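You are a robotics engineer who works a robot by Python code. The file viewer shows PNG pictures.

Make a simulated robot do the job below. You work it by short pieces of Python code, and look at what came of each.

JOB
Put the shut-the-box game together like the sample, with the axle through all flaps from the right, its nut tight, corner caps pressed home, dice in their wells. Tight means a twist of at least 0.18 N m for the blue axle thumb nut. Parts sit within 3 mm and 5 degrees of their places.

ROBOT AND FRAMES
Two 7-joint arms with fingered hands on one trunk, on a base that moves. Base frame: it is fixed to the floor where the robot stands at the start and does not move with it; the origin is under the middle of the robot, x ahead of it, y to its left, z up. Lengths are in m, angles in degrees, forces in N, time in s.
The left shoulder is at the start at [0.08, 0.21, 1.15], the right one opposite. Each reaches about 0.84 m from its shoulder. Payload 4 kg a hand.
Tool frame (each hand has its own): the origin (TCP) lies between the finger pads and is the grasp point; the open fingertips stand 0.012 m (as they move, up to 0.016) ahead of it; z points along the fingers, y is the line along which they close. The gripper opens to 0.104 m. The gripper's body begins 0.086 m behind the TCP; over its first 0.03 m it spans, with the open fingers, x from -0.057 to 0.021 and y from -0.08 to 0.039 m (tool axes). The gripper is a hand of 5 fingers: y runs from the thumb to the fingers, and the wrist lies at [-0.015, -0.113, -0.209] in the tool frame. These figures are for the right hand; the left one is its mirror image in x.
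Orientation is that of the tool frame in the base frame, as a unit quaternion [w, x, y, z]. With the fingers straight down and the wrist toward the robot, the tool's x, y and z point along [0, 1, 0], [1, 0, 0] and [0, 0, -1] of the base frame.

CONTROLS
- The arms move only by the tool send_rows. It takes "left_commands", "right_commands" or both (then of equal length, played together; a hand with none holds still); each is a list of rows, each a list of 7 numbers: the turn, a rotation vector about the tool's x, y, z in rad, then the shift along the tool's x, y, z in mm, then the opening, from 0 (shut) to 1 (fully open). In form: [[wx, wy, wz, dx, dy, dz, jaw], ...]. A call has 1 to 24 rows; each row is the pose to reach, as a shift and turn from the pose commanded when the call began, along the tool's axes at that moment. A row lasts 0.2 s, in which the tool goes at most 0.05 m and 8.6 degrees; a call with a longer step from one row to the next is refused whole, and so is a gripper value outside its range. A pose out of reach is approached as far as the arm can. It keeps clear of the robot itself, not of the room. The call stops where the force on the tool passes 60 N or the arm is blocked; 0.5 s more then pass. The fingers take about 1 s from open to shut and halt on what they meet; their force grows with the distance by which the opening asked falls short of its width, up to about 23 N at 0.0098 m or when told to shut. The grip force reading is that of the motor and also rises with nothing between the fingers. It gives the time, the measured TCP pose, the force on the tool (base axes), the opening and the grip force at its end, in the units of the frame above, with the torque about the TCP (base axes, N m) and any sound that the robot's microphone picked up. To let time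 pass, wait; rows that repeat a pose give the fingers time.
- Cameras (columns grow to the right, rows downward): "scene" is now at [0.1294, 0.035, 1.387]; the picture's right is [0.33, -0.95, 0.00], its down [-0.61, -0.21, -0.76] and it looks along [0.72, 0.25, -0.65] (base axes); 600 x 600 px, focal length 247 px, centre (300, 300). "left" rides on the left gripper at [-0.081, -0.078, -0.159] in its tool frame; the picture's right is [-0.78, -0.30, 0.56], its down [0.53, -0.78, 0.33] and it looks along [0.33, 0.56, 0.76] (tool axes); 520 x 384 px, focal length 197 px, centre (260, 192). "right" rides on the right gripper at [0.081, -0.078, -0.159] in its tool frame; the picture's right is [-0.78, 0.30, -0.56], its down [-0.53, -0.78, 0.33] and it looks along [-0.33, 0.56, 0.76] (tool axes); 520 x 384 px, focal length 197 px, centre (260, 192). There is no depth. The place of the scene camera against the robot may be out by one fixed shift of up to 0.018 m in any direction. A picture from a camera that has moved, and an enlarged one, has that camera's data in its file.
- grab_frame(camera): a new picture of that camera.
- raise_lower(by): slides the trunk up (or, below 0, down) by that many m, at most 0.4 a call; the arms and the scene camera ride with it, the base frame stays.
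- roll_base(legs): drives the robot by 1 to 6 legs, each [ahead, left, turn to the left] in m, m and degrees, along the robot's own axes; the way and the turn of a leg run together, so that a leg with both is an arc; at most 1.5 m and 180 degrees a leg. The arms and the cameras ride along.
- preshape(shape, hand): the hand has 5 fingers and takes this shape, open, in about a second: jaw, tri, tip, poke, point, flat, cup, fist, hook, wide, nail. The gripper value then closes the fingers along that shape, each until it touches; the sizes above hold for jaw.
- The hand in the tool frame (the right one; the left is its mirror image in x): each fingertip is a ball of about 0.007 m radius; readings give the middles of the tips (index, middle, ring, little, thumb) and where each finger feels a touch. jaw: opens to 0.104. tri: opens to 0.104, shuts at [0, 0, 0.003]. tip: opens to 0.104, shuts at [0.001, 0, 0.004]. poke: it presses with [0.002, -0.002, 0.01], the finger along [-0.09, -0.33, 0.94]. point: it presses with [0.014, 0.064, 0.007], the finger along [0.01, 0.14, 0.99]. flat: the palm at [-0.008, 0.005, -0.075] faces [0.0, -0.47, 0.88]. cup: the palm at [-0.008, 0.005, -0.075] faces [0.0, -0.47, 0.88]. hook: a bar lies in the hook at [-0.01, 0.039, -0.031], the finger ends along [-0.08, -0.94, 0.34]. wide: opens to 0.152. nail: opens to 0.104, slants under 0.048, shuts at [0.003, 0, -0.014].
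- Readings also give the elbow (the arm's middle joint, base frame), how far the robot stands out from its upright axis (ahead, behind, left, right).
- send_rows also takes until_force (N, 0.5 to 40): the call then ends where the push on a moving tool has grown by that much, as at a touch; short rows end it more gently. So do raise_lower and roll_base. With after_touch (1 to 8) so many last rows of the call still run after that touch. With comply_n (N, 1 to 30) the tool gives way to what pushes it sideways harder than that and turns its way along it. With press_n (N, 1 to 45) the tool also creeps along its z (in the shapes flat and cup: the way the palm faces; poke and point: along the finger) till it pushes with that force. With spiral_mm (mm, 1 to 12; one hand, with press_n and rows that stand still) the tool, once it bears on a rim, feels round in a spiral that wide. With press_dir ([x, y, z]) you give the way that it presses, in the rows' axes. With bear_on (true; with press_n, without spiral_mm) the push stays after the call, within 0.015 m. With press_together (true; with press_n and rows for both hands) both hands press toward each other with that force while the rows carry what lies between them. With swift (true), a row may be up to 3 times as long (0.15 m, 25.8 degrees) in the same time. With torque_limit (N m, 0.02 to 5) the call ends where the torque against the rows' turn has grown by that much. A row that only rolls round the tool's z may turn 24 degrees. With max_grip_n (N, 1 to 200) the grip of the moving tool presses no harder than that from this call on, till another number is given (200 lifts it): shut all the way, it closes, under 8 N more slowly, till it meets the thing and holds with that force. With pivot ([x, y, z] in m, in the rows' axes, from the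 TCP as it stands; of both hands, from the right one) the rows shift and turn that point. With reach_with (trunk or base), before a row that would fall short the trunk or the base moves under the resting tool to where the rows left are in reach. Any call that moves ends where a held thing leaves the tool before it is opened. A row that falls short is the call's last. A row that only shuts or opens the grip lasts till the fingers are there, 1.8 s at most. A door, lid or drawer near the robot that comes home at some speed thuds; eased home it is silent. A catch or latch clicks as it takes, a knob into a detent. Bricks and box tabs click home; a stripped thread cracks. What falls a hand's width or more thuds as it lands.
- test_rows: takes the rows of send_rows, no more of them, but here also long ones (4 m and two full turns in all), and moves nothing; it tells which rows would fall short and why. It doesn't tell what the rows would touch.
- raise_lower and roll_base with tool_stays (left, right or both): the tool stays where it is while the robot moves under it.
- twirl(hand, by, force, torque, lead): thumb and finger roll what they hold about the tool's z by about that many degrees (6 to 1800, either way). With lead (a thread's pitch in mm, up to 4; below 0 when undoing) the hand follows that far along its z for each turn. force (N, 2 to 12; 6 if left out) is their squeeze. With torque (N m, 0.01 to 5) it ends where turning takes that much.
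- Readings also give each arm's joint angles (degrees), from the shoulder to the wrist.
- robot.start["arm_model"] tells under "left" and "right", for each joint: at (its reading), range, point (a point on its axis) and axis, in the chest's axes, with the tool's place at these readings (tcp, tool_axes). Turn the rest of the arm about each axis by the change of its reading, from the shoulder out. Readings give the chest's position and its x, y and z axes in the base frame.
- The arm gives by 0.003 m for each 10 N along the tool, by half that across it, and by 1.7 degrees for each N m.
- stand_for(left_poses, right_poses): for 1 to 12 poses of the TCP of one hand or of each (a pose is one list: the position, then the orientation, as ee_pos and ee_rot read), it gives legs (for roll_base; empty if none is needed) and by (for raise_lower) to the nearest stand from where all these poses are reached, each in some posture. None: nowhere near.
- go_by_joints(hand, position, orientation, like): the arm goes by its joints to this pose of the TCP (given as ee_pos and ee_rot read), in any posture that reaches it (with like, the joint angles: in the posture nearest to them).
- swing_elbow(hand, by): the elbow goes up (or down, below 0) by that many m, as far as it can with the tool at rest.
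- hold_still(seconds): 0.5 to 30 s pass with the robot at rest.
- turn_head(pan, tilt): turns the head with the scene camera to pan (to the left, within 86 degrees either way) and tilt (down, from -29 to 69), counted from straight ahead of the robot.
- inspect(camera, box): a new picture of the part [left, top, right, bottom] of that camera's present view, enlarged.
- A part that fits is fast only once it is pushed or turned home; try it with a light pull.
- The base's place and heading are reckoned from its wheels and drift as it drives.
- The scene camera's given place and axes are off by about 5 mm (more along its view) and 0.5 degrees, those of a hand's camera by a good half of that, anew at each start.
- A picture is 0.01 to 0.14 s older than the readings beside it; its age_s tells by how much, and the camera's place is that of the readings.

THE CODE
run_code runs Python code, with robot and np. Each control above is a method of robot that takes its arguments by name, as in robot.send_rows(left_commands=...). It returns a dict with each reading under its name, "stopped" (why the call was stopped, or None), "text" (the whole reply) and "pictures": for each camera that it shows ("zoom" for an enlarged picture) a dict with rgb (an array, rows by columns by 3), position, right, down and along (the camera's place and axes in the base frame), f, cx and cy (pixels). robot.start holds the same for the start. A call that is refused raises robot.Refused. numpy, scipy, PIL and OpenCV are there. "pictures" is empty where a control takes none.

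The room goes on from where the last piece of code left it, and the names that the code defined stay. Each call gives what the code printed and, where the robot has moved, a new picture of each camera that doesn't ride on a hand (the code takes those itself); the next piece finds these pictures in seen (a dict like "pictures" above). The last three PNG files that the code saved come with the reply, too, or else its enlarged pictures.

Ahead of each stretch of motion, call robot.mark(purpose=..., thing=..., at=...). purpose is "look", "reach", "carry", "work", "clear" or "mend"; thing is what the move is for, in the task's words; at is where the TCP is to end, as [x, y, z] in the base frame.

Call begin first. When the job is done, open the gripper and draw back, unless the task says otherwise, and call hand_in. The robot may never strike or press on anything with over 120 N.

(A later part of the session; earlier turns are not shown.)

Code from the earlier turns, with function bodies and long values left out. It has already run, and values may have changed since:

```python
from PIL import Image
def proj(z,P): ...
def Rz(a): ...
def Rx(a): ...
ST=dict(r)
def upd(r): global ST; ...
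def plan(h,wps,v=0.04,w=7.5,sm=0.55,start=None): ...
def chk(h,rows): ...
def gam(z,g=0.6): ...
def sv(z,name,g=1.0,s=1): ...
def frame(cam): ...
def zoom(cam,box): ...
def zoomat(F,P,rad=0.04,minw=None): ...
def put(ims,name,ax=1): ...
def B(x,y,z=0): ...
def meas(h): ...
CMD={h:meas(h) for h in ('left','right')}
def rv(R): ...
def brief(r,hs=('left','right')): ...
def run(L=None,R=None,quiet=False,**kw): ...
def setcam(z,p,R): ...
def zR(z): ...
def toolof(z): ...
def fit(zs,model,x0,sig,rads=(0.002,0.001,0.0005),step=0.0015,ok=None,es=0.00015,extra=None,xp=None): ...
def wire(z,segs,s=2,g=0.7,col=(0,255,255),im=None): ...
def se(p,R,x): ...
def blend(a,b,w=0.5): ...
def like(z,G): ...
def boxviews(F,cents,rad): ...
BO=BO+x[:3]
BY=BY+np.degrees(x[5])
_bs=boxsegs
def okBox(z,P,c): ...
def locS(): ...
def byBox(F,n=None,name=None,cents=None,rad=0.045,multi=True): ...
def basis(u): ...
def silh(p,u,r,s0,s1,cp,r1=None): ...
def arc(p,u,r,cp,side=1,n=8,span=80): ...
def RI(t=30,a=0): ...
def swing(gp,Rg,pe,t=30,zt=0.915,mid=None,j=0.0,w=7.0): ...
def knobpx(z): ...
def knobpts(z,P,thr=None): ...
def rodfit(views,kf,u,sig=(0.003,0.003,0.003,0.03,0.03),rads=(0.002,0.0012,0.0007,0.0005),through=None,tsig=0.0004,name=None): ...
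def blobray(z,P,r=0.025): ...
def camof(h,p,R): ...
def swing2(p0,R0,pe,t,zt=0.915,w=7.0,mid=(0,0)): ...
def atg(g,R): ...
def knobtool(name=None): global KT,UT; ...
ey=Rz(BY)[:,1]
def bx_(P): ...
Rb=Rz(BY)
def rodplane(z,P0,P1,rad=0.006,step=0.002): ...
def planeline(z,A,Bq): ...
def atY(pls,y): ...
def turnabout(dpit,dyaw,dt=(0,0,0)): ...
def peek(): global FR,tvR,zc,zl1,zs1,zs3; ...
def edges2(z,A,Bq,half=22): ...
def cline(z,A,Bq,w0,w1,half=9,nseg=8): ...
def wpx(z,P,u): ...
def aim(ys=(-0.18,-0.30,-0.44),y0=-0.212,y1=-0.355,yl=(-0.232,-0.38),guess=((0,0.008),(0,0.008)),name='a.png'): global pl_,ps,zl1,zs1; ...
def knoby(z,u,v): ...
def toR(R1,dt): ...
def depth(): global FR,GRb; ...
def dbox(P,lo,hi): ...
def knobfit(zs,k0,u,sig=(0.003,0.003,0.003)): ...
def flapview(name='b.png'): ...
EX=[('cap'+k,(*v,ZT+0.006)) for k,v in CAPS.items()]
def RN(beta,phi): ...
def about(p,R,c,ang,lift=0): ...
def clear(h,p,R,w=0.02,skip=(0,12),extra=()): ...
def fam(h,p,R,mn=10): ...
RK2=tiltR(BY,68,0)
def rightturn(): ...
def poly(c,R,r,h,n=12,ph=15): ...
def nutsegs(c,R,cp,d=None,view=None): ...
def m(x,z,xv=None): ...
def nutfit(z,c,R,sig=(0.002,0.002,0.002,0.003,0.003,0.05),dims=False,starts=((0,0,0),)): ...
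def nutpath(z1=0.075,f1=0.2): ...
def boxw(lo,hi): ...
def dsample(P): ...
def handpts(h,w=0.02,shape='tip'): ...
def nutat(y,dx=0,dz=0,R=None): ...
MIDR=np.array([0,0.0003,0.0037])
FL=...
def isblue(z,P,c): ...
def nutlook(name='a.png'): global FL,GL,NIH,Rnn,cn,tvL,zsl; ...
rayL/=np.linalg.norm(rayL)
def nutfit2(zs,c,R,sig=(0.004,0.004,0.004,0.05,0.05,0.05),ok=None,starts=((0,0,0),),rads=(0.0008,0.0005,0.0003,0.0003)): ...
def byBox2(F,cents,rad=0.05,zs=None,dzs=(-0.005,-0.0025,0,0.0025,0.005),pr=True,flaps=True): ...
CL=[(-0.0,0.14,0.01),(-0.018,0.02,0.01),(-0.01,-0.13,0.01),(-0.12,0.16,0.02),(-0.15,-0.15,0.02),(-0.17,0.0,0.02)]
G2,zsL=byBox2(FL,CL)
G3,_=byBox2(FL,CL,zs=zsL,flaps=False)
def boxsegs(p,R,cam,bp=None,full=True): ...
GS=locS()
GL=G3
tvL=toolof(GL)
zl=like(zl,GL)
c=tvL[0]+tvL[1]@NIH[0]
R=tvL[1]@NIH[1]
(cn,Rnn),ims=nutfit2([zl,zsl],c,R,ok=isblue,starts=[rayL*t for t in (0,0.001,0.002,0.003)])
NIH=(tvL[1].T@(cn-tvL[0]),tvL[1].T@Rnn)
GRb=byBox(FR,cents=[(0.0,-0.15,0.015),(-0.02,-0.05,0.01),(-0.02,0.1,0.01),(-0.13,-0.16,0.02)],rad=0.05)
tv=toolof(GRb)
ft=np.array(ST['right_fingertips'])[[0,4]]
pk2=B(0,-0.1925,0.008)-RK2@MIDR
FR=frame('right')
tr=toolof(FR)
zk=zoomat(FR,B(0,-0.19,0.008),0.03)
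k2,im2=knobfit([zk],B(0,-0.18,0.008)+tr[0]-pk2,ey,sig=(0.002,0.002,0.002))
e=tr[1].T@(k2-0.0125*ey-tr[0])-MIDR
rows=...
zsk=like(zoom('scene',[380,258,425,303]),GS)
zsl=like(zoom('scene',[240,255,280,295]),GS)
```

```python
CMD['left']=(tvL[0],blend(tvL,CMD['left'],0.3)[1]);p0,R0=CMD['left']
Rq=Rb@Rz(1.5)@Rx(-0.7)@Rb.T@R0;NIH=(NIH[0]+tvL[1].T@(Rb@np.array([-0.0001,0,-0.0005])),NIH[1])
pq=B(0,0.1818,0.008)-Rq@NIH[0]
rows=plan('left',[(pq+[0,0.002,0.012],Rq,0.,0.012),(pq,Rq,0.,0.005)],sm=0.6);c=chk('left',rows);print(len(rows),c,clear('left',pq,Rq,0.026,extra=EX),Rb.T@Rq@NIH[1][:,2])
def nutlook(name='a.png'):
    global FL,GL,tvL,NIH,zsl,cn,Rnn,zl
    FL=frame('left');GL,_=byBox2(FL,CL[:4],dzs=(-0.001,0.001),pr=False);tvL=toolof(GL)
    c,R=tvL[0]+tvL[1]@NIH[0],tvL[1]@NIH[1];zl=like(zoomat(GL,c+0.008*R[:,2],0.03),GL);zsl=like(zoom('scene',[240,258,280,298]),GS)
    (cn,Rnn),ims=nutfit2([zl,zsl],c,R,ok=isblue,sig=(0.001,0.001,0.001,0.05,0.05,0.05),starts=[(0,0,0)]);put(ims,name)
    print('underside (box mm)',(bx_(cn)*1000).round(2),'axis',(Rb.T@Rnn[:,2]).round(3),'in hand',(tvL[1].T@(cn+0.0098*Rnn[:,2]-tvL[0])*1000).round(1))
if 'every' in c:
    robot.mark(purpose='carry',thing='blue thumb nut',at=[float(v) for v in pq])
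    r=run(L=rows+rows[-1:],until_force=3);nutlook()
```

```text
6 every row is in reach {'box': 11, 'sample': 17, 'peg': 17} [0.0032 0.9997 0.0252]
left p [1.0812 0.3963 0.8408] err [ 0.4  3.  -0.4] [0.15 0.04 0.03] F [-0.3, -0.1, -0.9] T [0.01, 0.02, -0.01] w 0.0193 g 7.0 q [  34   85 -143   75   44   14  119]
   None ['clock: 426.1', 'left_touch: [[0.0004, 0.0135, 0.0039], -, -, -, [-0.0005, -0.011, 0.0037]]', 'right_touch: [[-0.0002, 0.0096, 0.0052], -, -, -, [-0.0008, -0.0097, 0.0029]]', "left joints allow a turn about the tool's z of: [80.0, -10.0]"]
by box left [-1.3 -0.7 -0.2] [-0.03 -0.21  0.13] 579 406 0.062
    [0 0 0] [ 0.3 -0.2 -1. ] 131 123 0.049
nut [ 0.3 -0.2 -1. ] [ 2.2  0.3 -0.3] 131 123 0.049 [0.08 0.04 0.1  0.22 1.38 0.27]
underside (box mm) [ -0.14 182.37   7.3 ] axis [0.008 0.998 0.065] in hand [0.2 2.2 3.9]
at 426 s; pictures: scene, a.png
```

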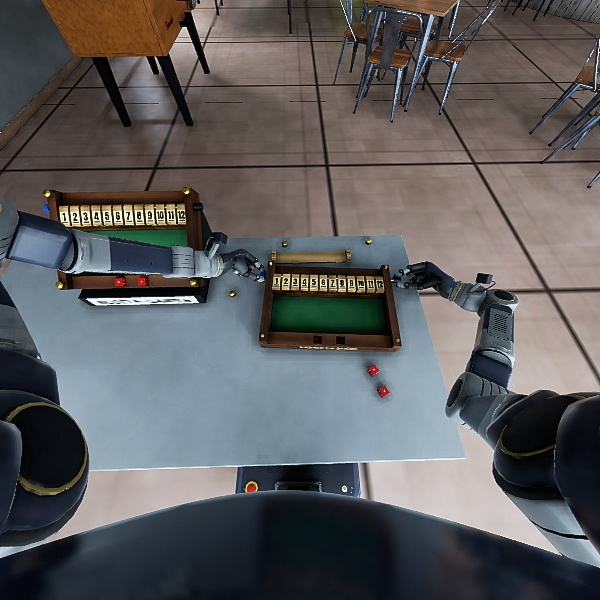

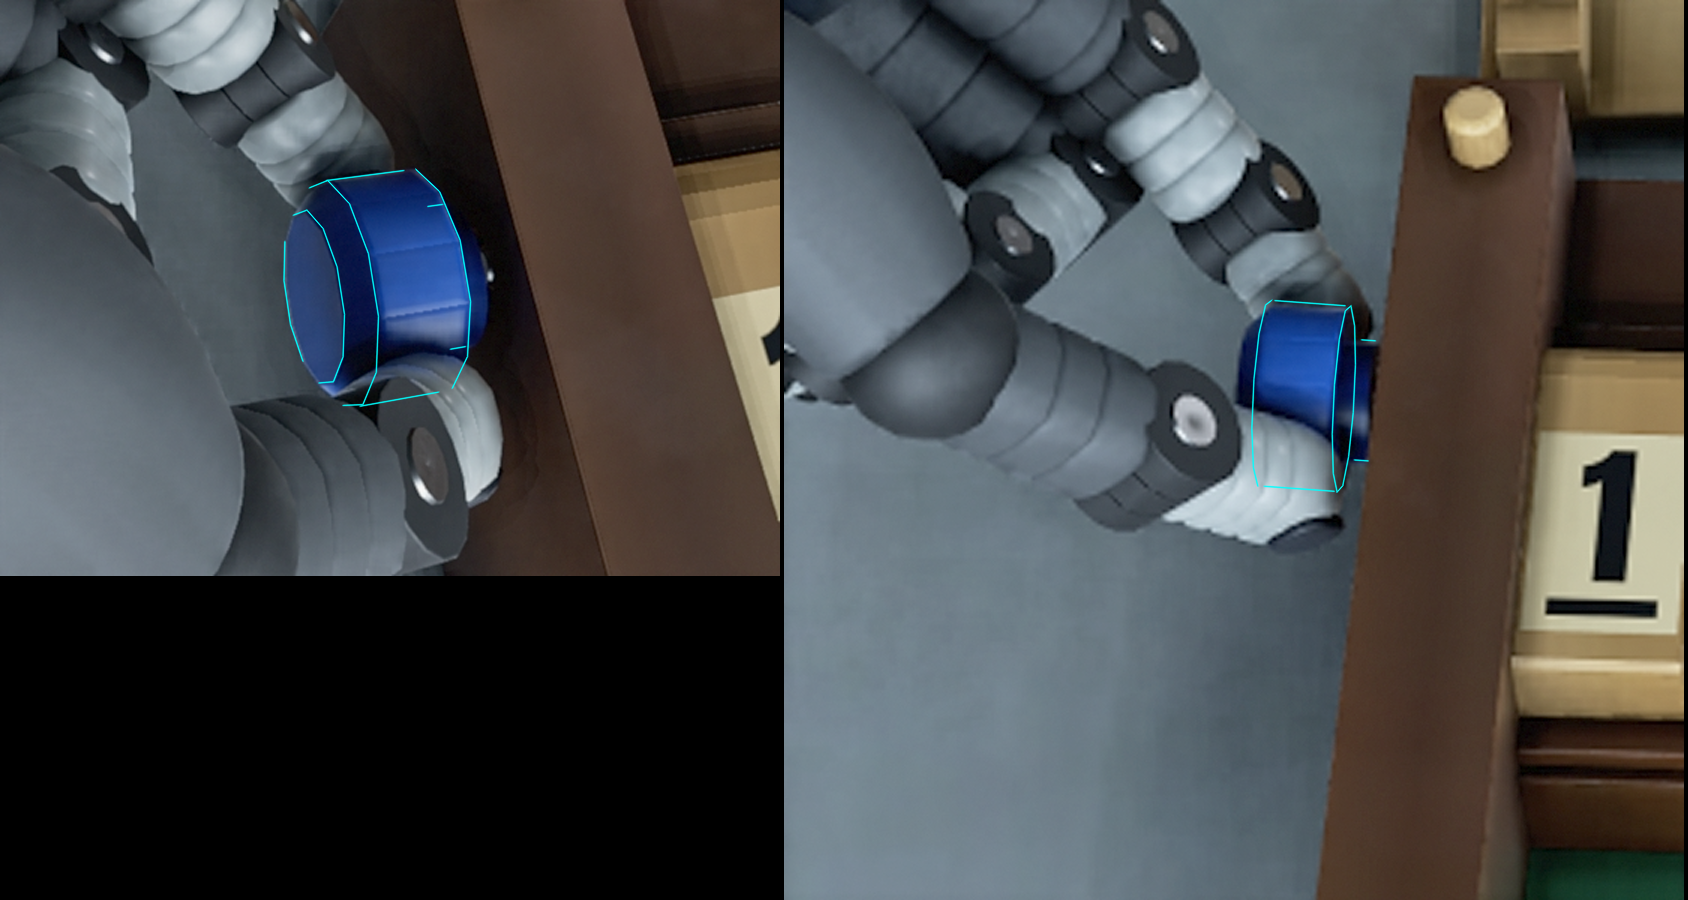

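```python
p0,R0=CMD['left'];cu=p0+R0@NIH[0];R1=Rb@Rz(0.3)@Rx(-2.0)@Rb.T@R0;p1=cu+Rb@np.array([0,-0.0017,0.0004])-R1@NIH[0]
r=run(L=plan('left',[(p1,R1,0.,0.002)],w=1.0,sm=0.4)+[(p1,R1,0.)],quiet=True)
p0,_=CMD['right'];pr0=meas('right')[0]
robot.mark(purpose='work',thing='axle into its nut',at=[float(v) for v in p0+0.013*ey])
cor=Rb@np.array([0.0005,0,0.0001])
r=run(R=[(p0+cor+k*0.001*ey,RK2,0.) for k in range(1,13)],until_force=3.5)
print('moved',(meas('right')[0]-pr0)@ey*1000,'left force',ST['left_ft_force'])
def ends(name='b.png'):
    global zsk,zsl,KY
    zsk=like(zoom('scene',[380,258,425,303]),GS);zsl=like(zoom('scene',[240,258,280,298]),GS);cp=zsk['position']
    im=wire(zsk,sum([arc(B(0,-0.1988-k*0.002,0.008),ey,0.0098,cp,1,n=2,span=10) for k in range(8)],[]),s=1.3,g=0.55)
    put([im,wire(zsl,sum([arc(B(0,0.1944+k*0.002,0.008),ey,0.0122,zsl['position'],1,n=2,span=8) for k in range(4)],[]),s=1.3,g=0.55)],name)
ends()
```

```text
right p [1.0594 0.0024 0.8394] err [-1.4 -0.4 -0.3] [-0.15  0.09 -0.06] F [1.5, -1.4, 0.8] T [0.02, -0.02, 0.01] w 0.0114 g 7.3 q [ 52  29 -22  44  86 -80 -30]
   None ['clock: 429.6', 'left_touch: [[-0.0003, 0.0138, 0.0046], -, -, -, [0.0, -0.0108, 0.0037]]', 'right_touch: [[-0.0004, 0.0091, 0.0047], -, -, -, [-0.0005, -0.0101, 0.0022]]', "right joints allow a turn about the tool's z of: [130.0, -30.0]"]
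moved 12.041986154352504 left force [-0.1, 1.0, 0.6]
at 430 s; pictures: scene, b.png
```

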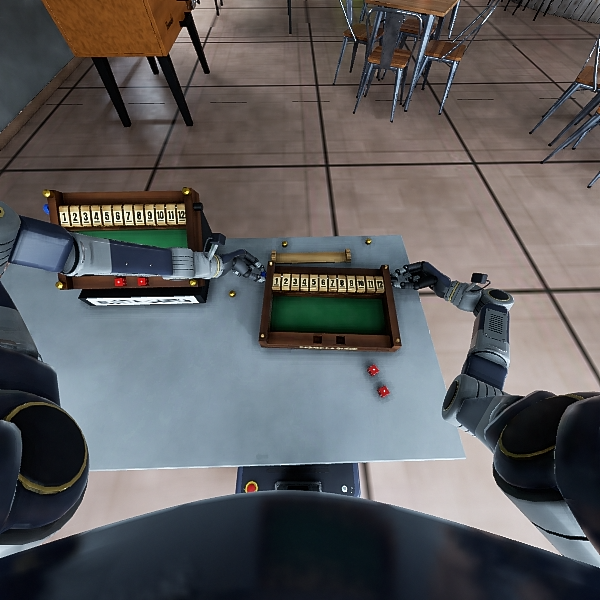

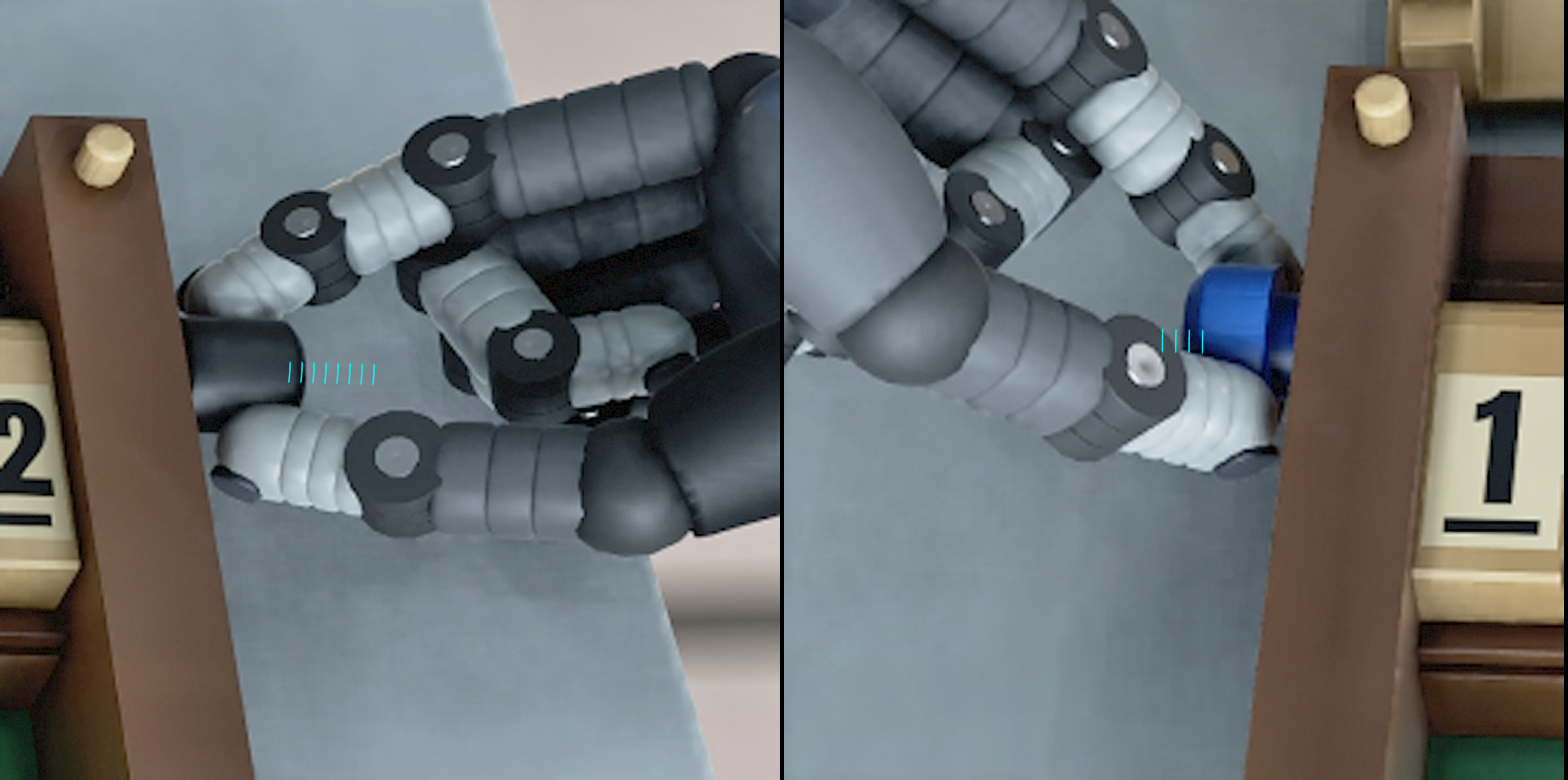

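```python
p0,_=CMD['right']
r=run(R=[(p0+0.0005*ey,RK2,0.),(p0+0.001*ey,RK2,0.),(p0+0.001*ey,RK2,0.),(p0+0.001*ey,RK2,0.)]);print('left force',ST['left_ft_force'])
ends('a.png')
robot.mark(purpose='work',thing='axle and its blue thumb nut',at=[float(v) for v in CMD['right'][0]])
r=upd(robot.twirl(hand='right',by=180,force=6,torque=0.08));brief(r)
ends('b.png')
```

```text
right p [1.0602 0.0023 0.8393] err [-0.7 -1.5 -0.4] [-0.15  0.09 -0.06] F [-0.8, -2.8, 0.9] T [0.02, 0.01, -0.05] w 0.0114 g 7.3 q [ 52  29 -22  44  86 -79 -30]
   None ['clock: 430.5', 'left_mean force: [-0.13, 2.08, -0.42]', 'left_touch: [[0.0002, 0.013, 0.0039], -, -, -, [0.0, -0.0114, 0.0034]]', 'right_mean force: [-0.06, -2.78, 0.75]', 'right_touch: [[-0.0002, 0.0094, 0.0051], -, -, -, [0.0001, -0.0105, 0.0032]]', "right joints allow a turn about the tool's z of: [130.0, -30.0]"]
left force [0.1, 3.2, -0.1]
left p [1.0794 0.3939 0.8416] err [-1.2  2.2  0.5] [0.22 0.19 0.06] F [0.5, -0.1, -0.7] T [0.02, 0.0, 0.0] w 0.0177 g 7.2 q [  35   84 -143   74   44   15  119]
right p [1.0593 0.0036 0.839 ] err [-1.6 -0.2 -0.7] [-0.15  0.09 -0.06] F [0.2, 0.1, -0.7] T [0.02, 0.02, 0.04] w 0.019 g 0.0 q [ 52  29 -22  44  86 -79 -30]
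   None ['clock: 441.3', 'left_touch: [[0.0011, 0.0119, 0.0045], -, -, -, [-0.0013, -0.0118, 0.0024]]', 'fingers rolled: 181.0', 'strokes: 5']
at 441 s; pictures: scene, a.png, b.png
```

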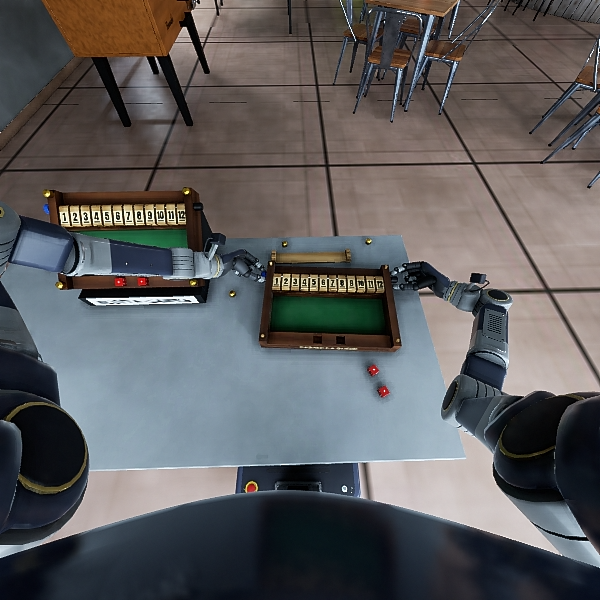

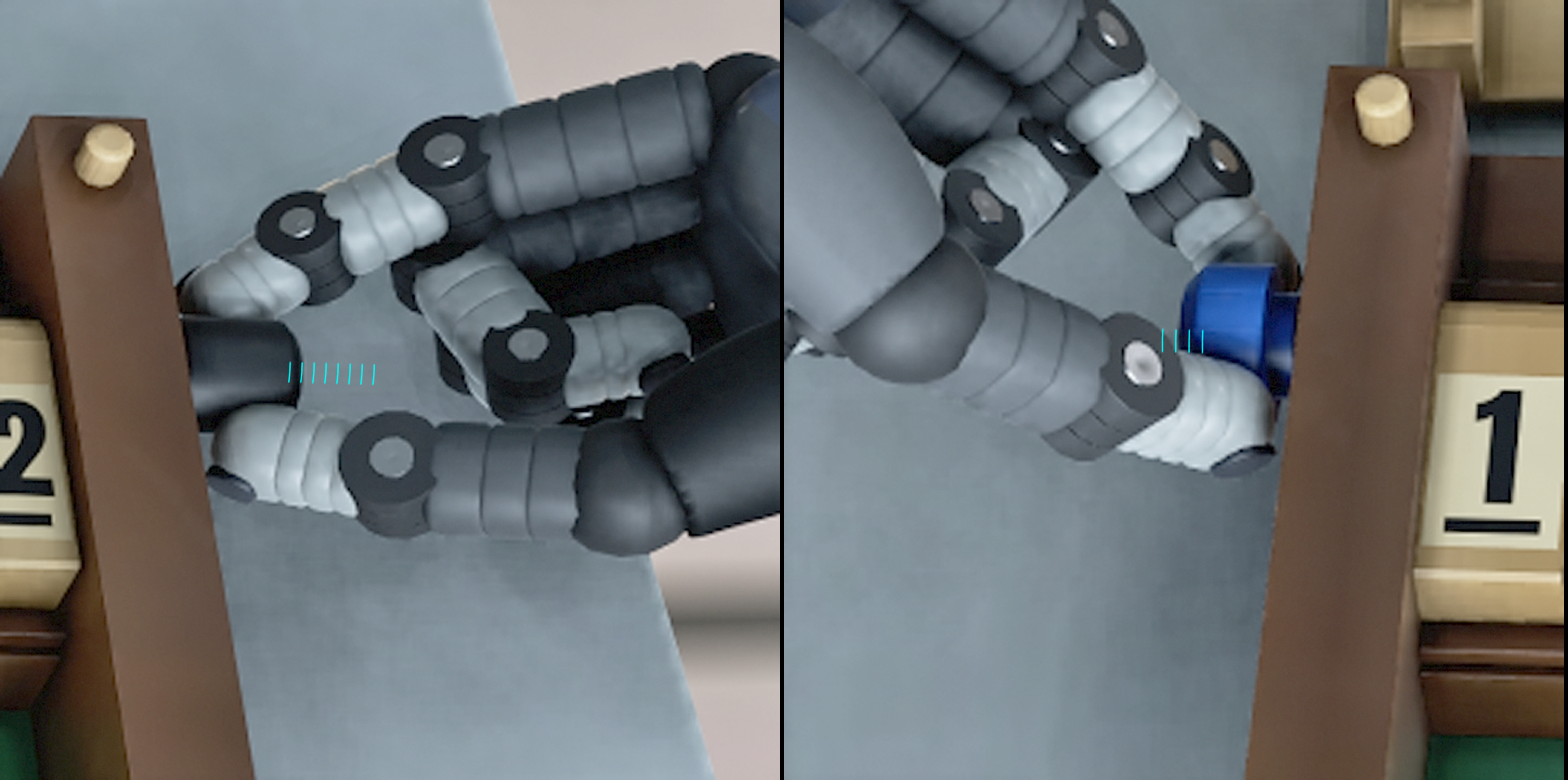

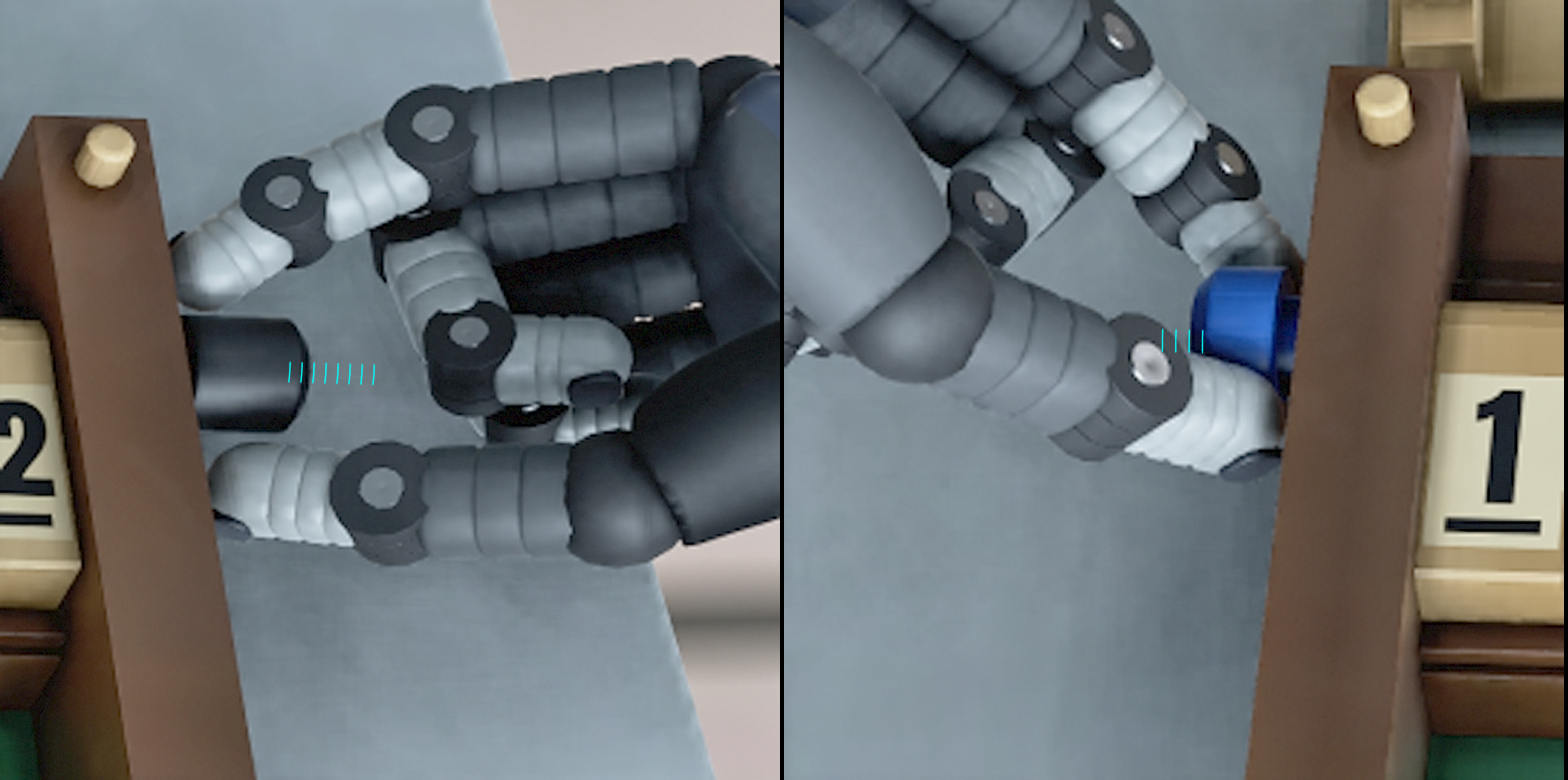

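```python
def edgepos(im,x0,x1,y0,y1,ch):
    v=im[y0:y1,x0:x1].astype(float);v=(v.mean(2) if ch=='k' else v[...,2]-v[...,0]).mean(0);a,b=v[:4].mean(),v[-4:].mean();t=(v-a)/(b-a);return x0+(1-np.clip(t,0,1)).sum()
for nm in ('a.png','b.png'):
    im=np.array(Image.open(nm))[...,:3]
    k=np.mean([edgepos(im,285,325,y,y+6,'k') for y in (340,350,390,398)]);wr=edgepos(im,150,190,200,210,'k')
    n_=np.mean([edgepos(im,1168,1215,y,y+6,'b') for y in (303,310,317)]);wl=edgepos(im,1300,1335,180,190,'k')
    print(nm,'knob',round(k,1),'wall',round(wr,1),'nut',round(n_,1),'wall',round(wl,1),'sum mm',round((k-wr)/6.05-(n_-wl)/6.75,2))
FR=frame('right');zk=zoomat(FR,B(0,-0.19,0.008),0.03);nutlook('c.png');sv(zk,'a.png',0.5,1.8)
```

```text
a.png knob 300.1 wall 162.4 nut 1190.0 wall 1314.1 sum mm 41.14
b.png knob 307.9 wall 162.0 nut 1200.4 wall 1314.3 sum mm 40.99
by box left [-3.9 -1.8 -4.1] [-0.41 -0.44  0.44] 423 221 0.187
    [0 0 0] [-0.2  0.2  1.2] 119 110 0.057
nut [-0.2  0.2  1.2] [ 0.5 -1.9  1.1] 119 110 0.057 [0.11 0.04 0.1  0.24 1.57 0.27]
underside (box mm) [ -0.02 179.68   7.29] axis [-0.033  0.999 -0.   ] in hand [-0.9  1.   2.5]
at 441 s; pictures: c.png, a.png
```

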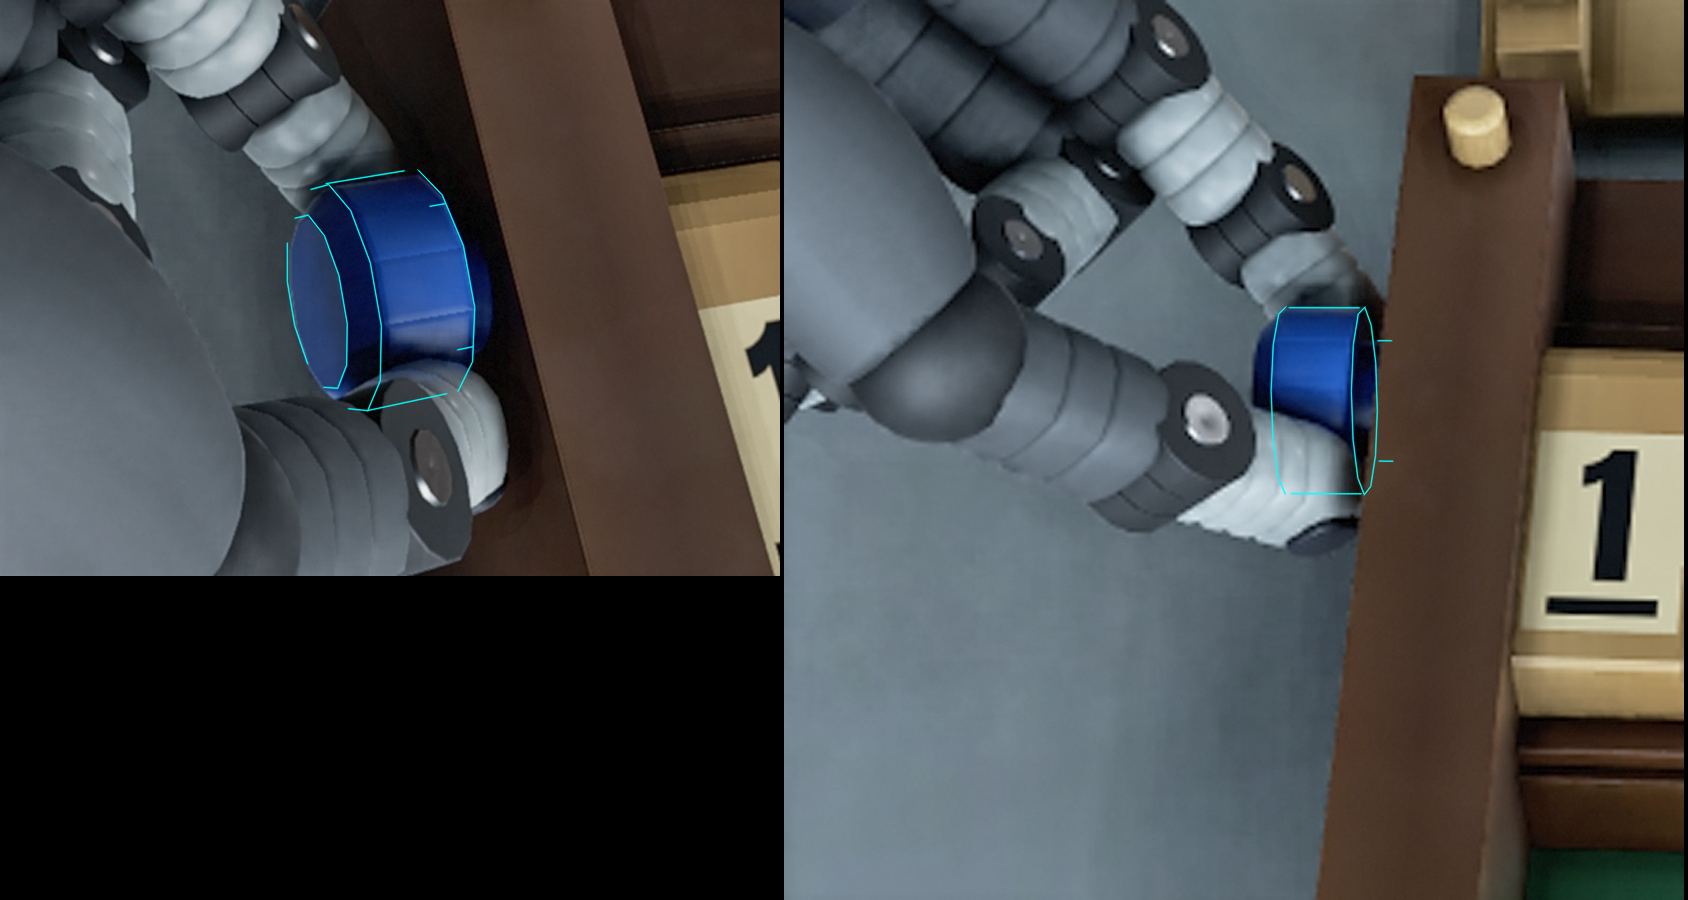

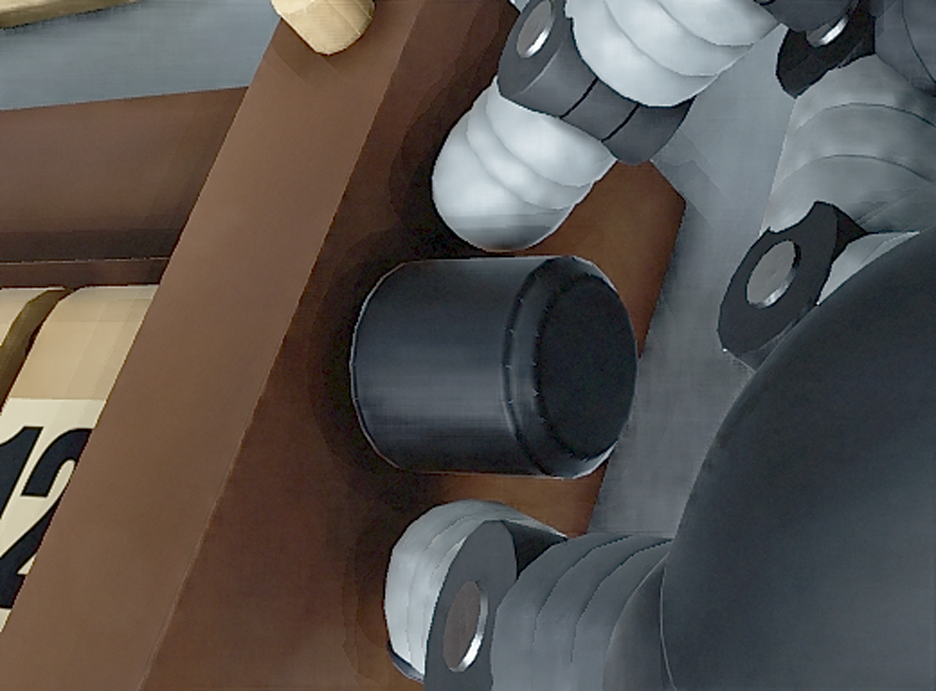

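```python
def gapsum(name='b.png'):
    ends(name);im=np.array(Image.open(name))[...,:3]
    k=np.mean([edgepos(im,275,325,y,y+6,'k') for y in (340,350,390,398)]);wr=edgepos(im,150,180,200,210,'k')
    n_=np.mean([edgepos(im,1168,1215,y,y+6,'b') for y in (303,310,317)]);wl=edgepos(im,1300,1335,180,190,'k')
    print('knob',round(k,1),'wall',round(wr,1),'nut',round(n_,1),'wall',round(wl,1),'sum mm',round((k-wr)/6.05-(n_-wl)/6.75,2))
gapsum()
r=upd(robot.twirl(hand='right',by=360,force=6,torque=0.08));brief(r)
gapsum()
```

```text
knob 307.9 wall 161.5 nut 1200.2 wall 1314.3 sum mm 41.09
left p [1.0794 0.3938 0.8416] err [-1.2  2.1  0.5] [0.22 0.19 0.06] F [-1.4, -1.1, 0.1] T [0.03, 0.02, 0.0] w 0.0185 g 7.0 q [  35   84 -143   74   44   15  119]
right p [1.0593 0.0035 0.8391] err [-1.6 -0.3 -0.6] [-0.15  0.09 -0.06] F [-1.2, 0.3, 0.1] T [0.01, 0.01, -0.01] w 0.0237 g 0.0 q [ 52  29 -22  44  86 -79 -30]
   None ['clock: 461.9', 'left_mean force: [-0.14, -0.05, -0.28]', 'left_touch: [[0.0001, 0.0117, 0.0042], -, -, -, [-0.0002, -0.0107, 0.0036]]', 'right_mean force: [0.33, 0.14, 0.0]', 'fingers rolled: 365.0', 'strokes: 9']
knob 301.4 wall 161.5 nut 1197.9 wall 1314.4 sum mm 40.4
at 462 s; pictures: scene, b.png
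```

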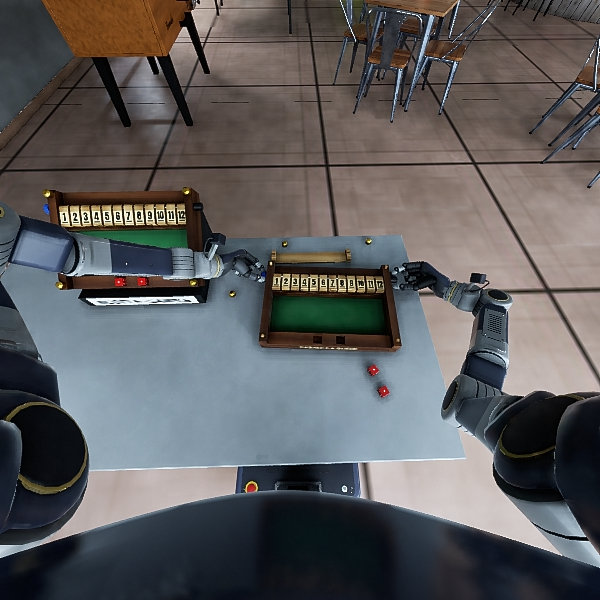

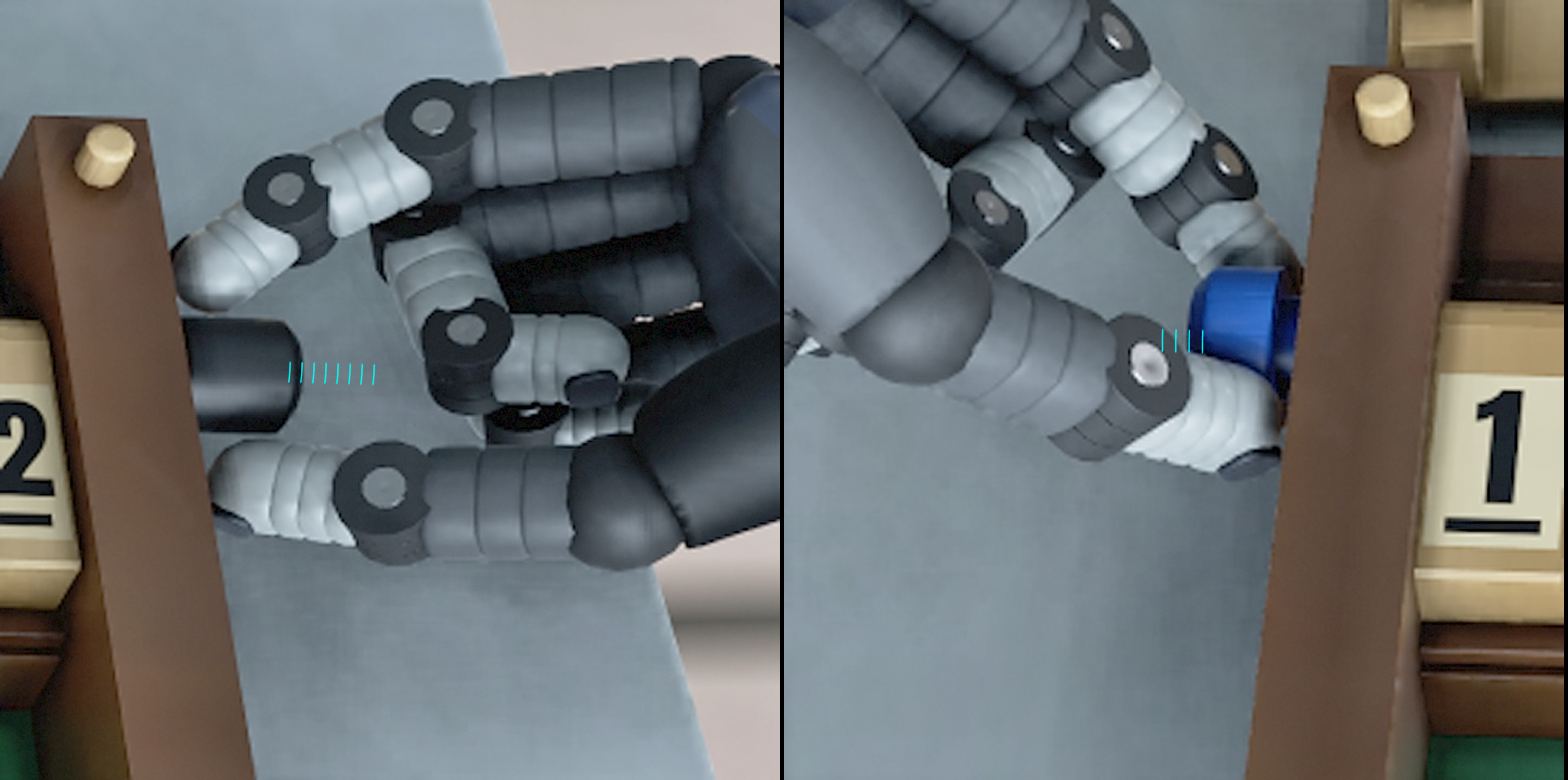

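```python
import inspect as _i
r=upd(robot.twirl(hand='right',by=440,force=6,torque=0.08))
print(r['text'])
print(gapsum())
```

```text
clock: 486.7
left_ee_pos: [1.0793, 0.394, 0.8416]
left_ee_rot: [0.193, 0.614, 0.669, -0.372]
left_ft_force: [-0.4, 0.3, -0.7]
left_mean force: [-0.07, -0.15, -0.33]
left_wrist_torque: [0.01, 0.01, -0.03]
left_gripper_width: 0.0186
left_grasp_force: 6.7
left_shape: tip
left_fingertips: [[0.0007, 0.0163, 0.0044], [0.0076, -0.0031, -0.0594], [0.025, -0.0036, -0.0653], [0.0372, -0.0052, -0.0708], [0.0001, -0.0165, 0.003]]
left_touch: [[-0.0005, 0.0126, 0.0043], -, -, -, [-0.0006, -0.0112, 0.0027]]
left_joint angles: [35.0, 83.8, -142.9, 73.8, 44.5, 15.3, 119.2]
left_elbow: [0.877, 0.6851, 1.2381]
right_ee_pos: [1.0594, 0.0034, 0.8392]
right_ee_rot: [-0.384, 0.603, 0.57, 0.405]
right_ft_force: [0.5, -0.8, 0.2]
right_mean force: [-0.61, -0.02, 0.06]
right_wrist_torque: [-0.02, 0.01, 0.01]
right_gripper_width: 0.0237
right_grasp_force: 0.1
right_shape: tip
right_fingertips: [[0.0039, 0.0198, 0.0037], [-0.0082, -0.0032, -0.0513], [-0.0256, -0.0058, -0.0585], [-0.0372, -0.0067, -0.0654], [-0.0044, -0.0192, 0.0028]]
right_joint angles: [51.7, 28.8, -22.3, 44.4, 86.0, -79.4, -29.8]
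right_elbow: [0.6965, -0.0168, 0.9803]
trunk travel left (down, up): [-0.629, 0.211]
robot x, y, heading: [0.548, 0.2982, -1.1]
stands out: [0.587, 0.27, 0.467, 0.532]
chest position: [0.5525, 0.2993, 1.2533]
chest axes: [[0.9998, -0.0199, -0.0027], [0.0199, 0.9998, 0.0002], [0.0027, -0.0002, 1.0]]
head pan, tilt: [-0.1, 61.9]
fingers rolled: 440.0
strokes: 11
knob 296.4 wall 161.4 nut 1199.7 wall 1314.4 sum mm 39.3
None
at 487 s; pictures: scene, b.png
```

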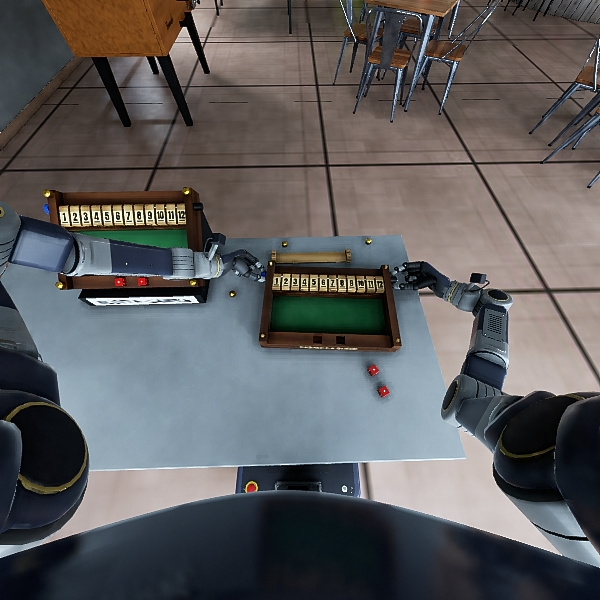

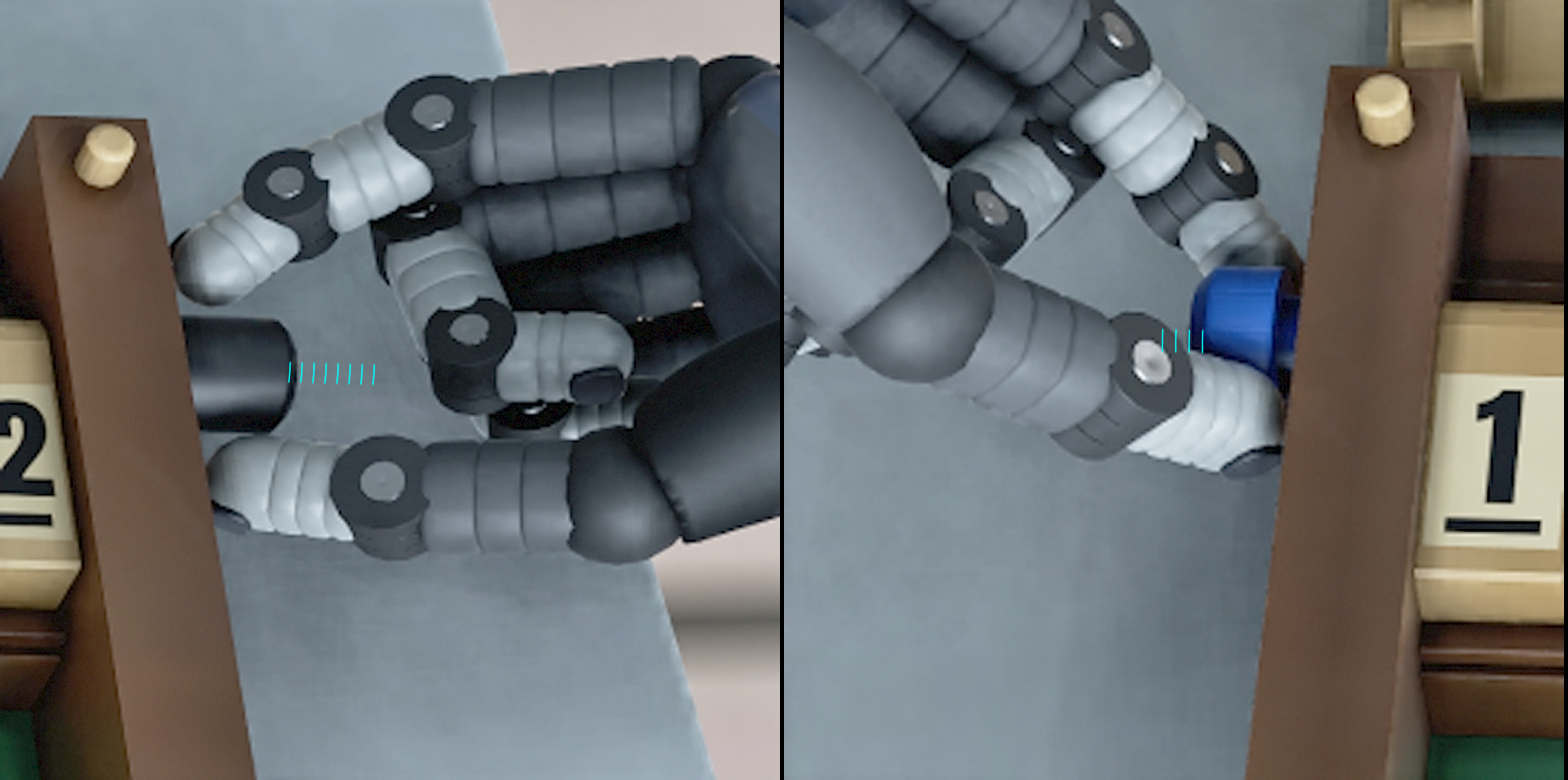

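```python
r=upd(robot.twirl(hand='right',by=440,force=6,torque=0.08))
brief(r)
print(gapsum())
```

```text
left p [1.0794 0.3938 0.8415] err [-1.2  2.1  0.4] [0.22 0.19 0.06] F [0.4, -0.8, -0.4] T [0.01, 0.0, -0.03] w 0.0191 g 6.8 q [  35   84 -143   74   44   15  119]
right p [1.0594 0.0034 0.8392] err [-1.5 -0.4 -0.5] [-0.15  0.09 -0.06] F [0.0, 1.0, -0.9] T [0.0, 0.0, 0.0] w 0.0254 g 0.1 q [ 52  29 -22  44  86 -79 -30]
   None ['clock: 511.4', 'left_mean force: [-0.14, -0.1, -0.6]', 'left_touch: [[0.0001, 0.0119, 0.0035], -, -, -, [-0.0007, -0.0106, 0.0032]]', 'right_mean force: [-0.9, 0.11, 0.12]', 'fingers rolled: 437.0', 'strokes: 11']
knob 288.8 wall 161.3 nut 1198.6 wall 1314.3 sum mm 38.22
None
at 511 s; pictures: scene, b.png
```

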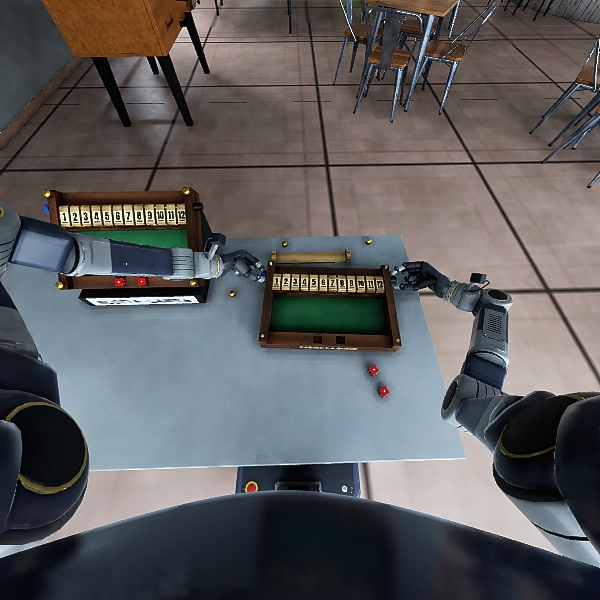

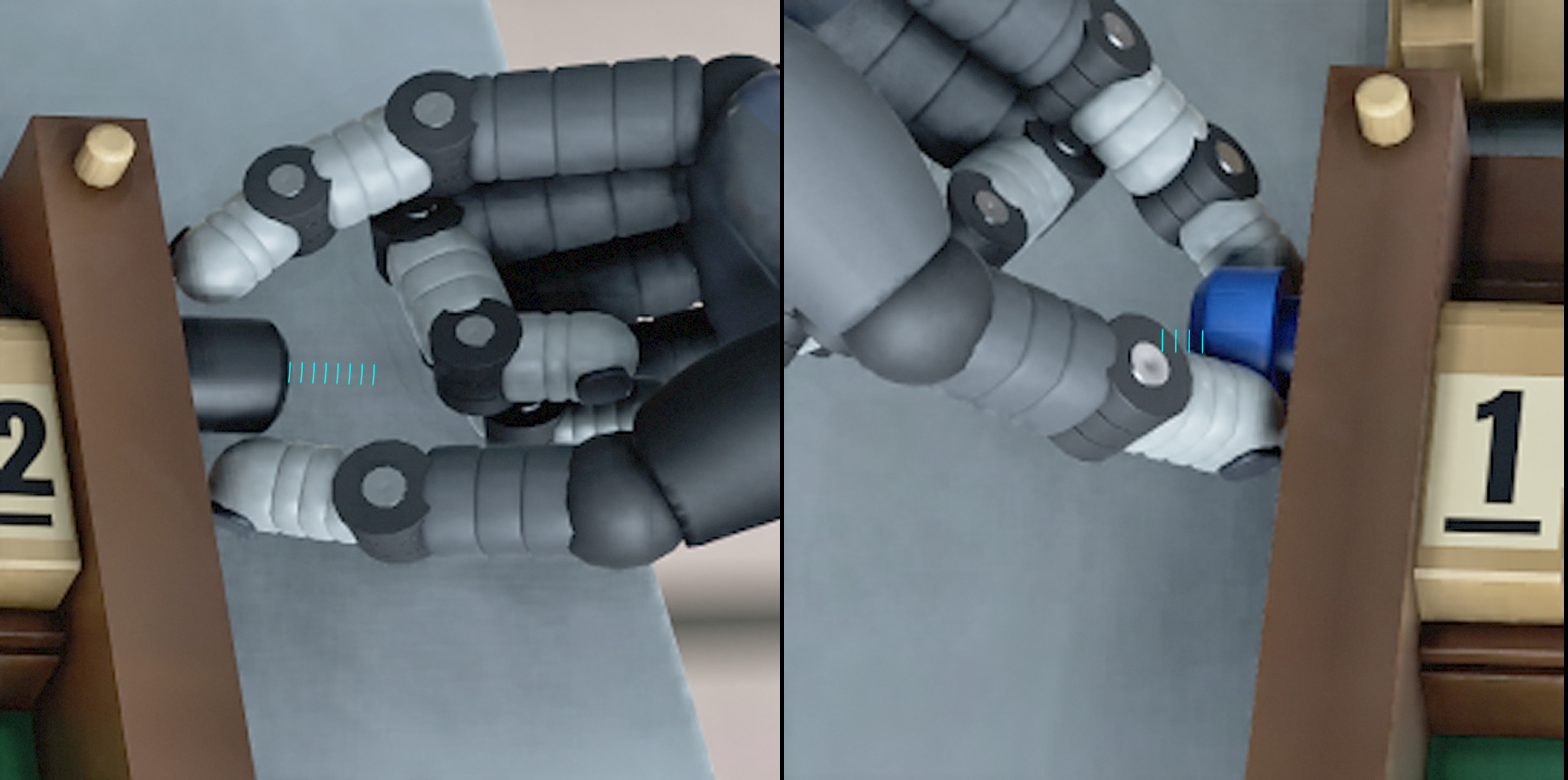

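```python
r=upd(robot.twirl(hand='right',by=440,force=6,torque=0.08))
brief(r)
print(gapsum())
```

```text
left p [1.0794 0.3936 0.8415] err [-1.2  1.9  0.4] [0.22 0.19 0.06] F [0.4, -0.2, 0.9] T [0.02, -0.01, 0.0] w 0.0191 g 6.9 q [  35   84 -143   74   44   15  119]
right p [1.0595 0.0039 0.8394] err [-1.4  0.1 -0.3] [-0.13  0.49 -0.37] F [-0.8, 0.0, 0.0] T [0.02, 0.0, -0.02] w 0.0358 g 0.2 q [ 51  28 -21  45  85 -79 -29]
   the twist at the wrist rose to the torque asked for ['clock: 538.7', 'left_touch: [[0.0002, 0.0119, 0.0037], -, -, -, [-0.0005, -0.0112, 0.0023]]', 'fingers rolled: 289.0', 'strokes: 7', 'stopped: the twist at the wrist rose to the torque asked for']
knob 289.4 wall 160.8 nut 1200.6 wall 1313.6 sum mm 38.0
None
at 539 s; pictures: scene, b.png
```

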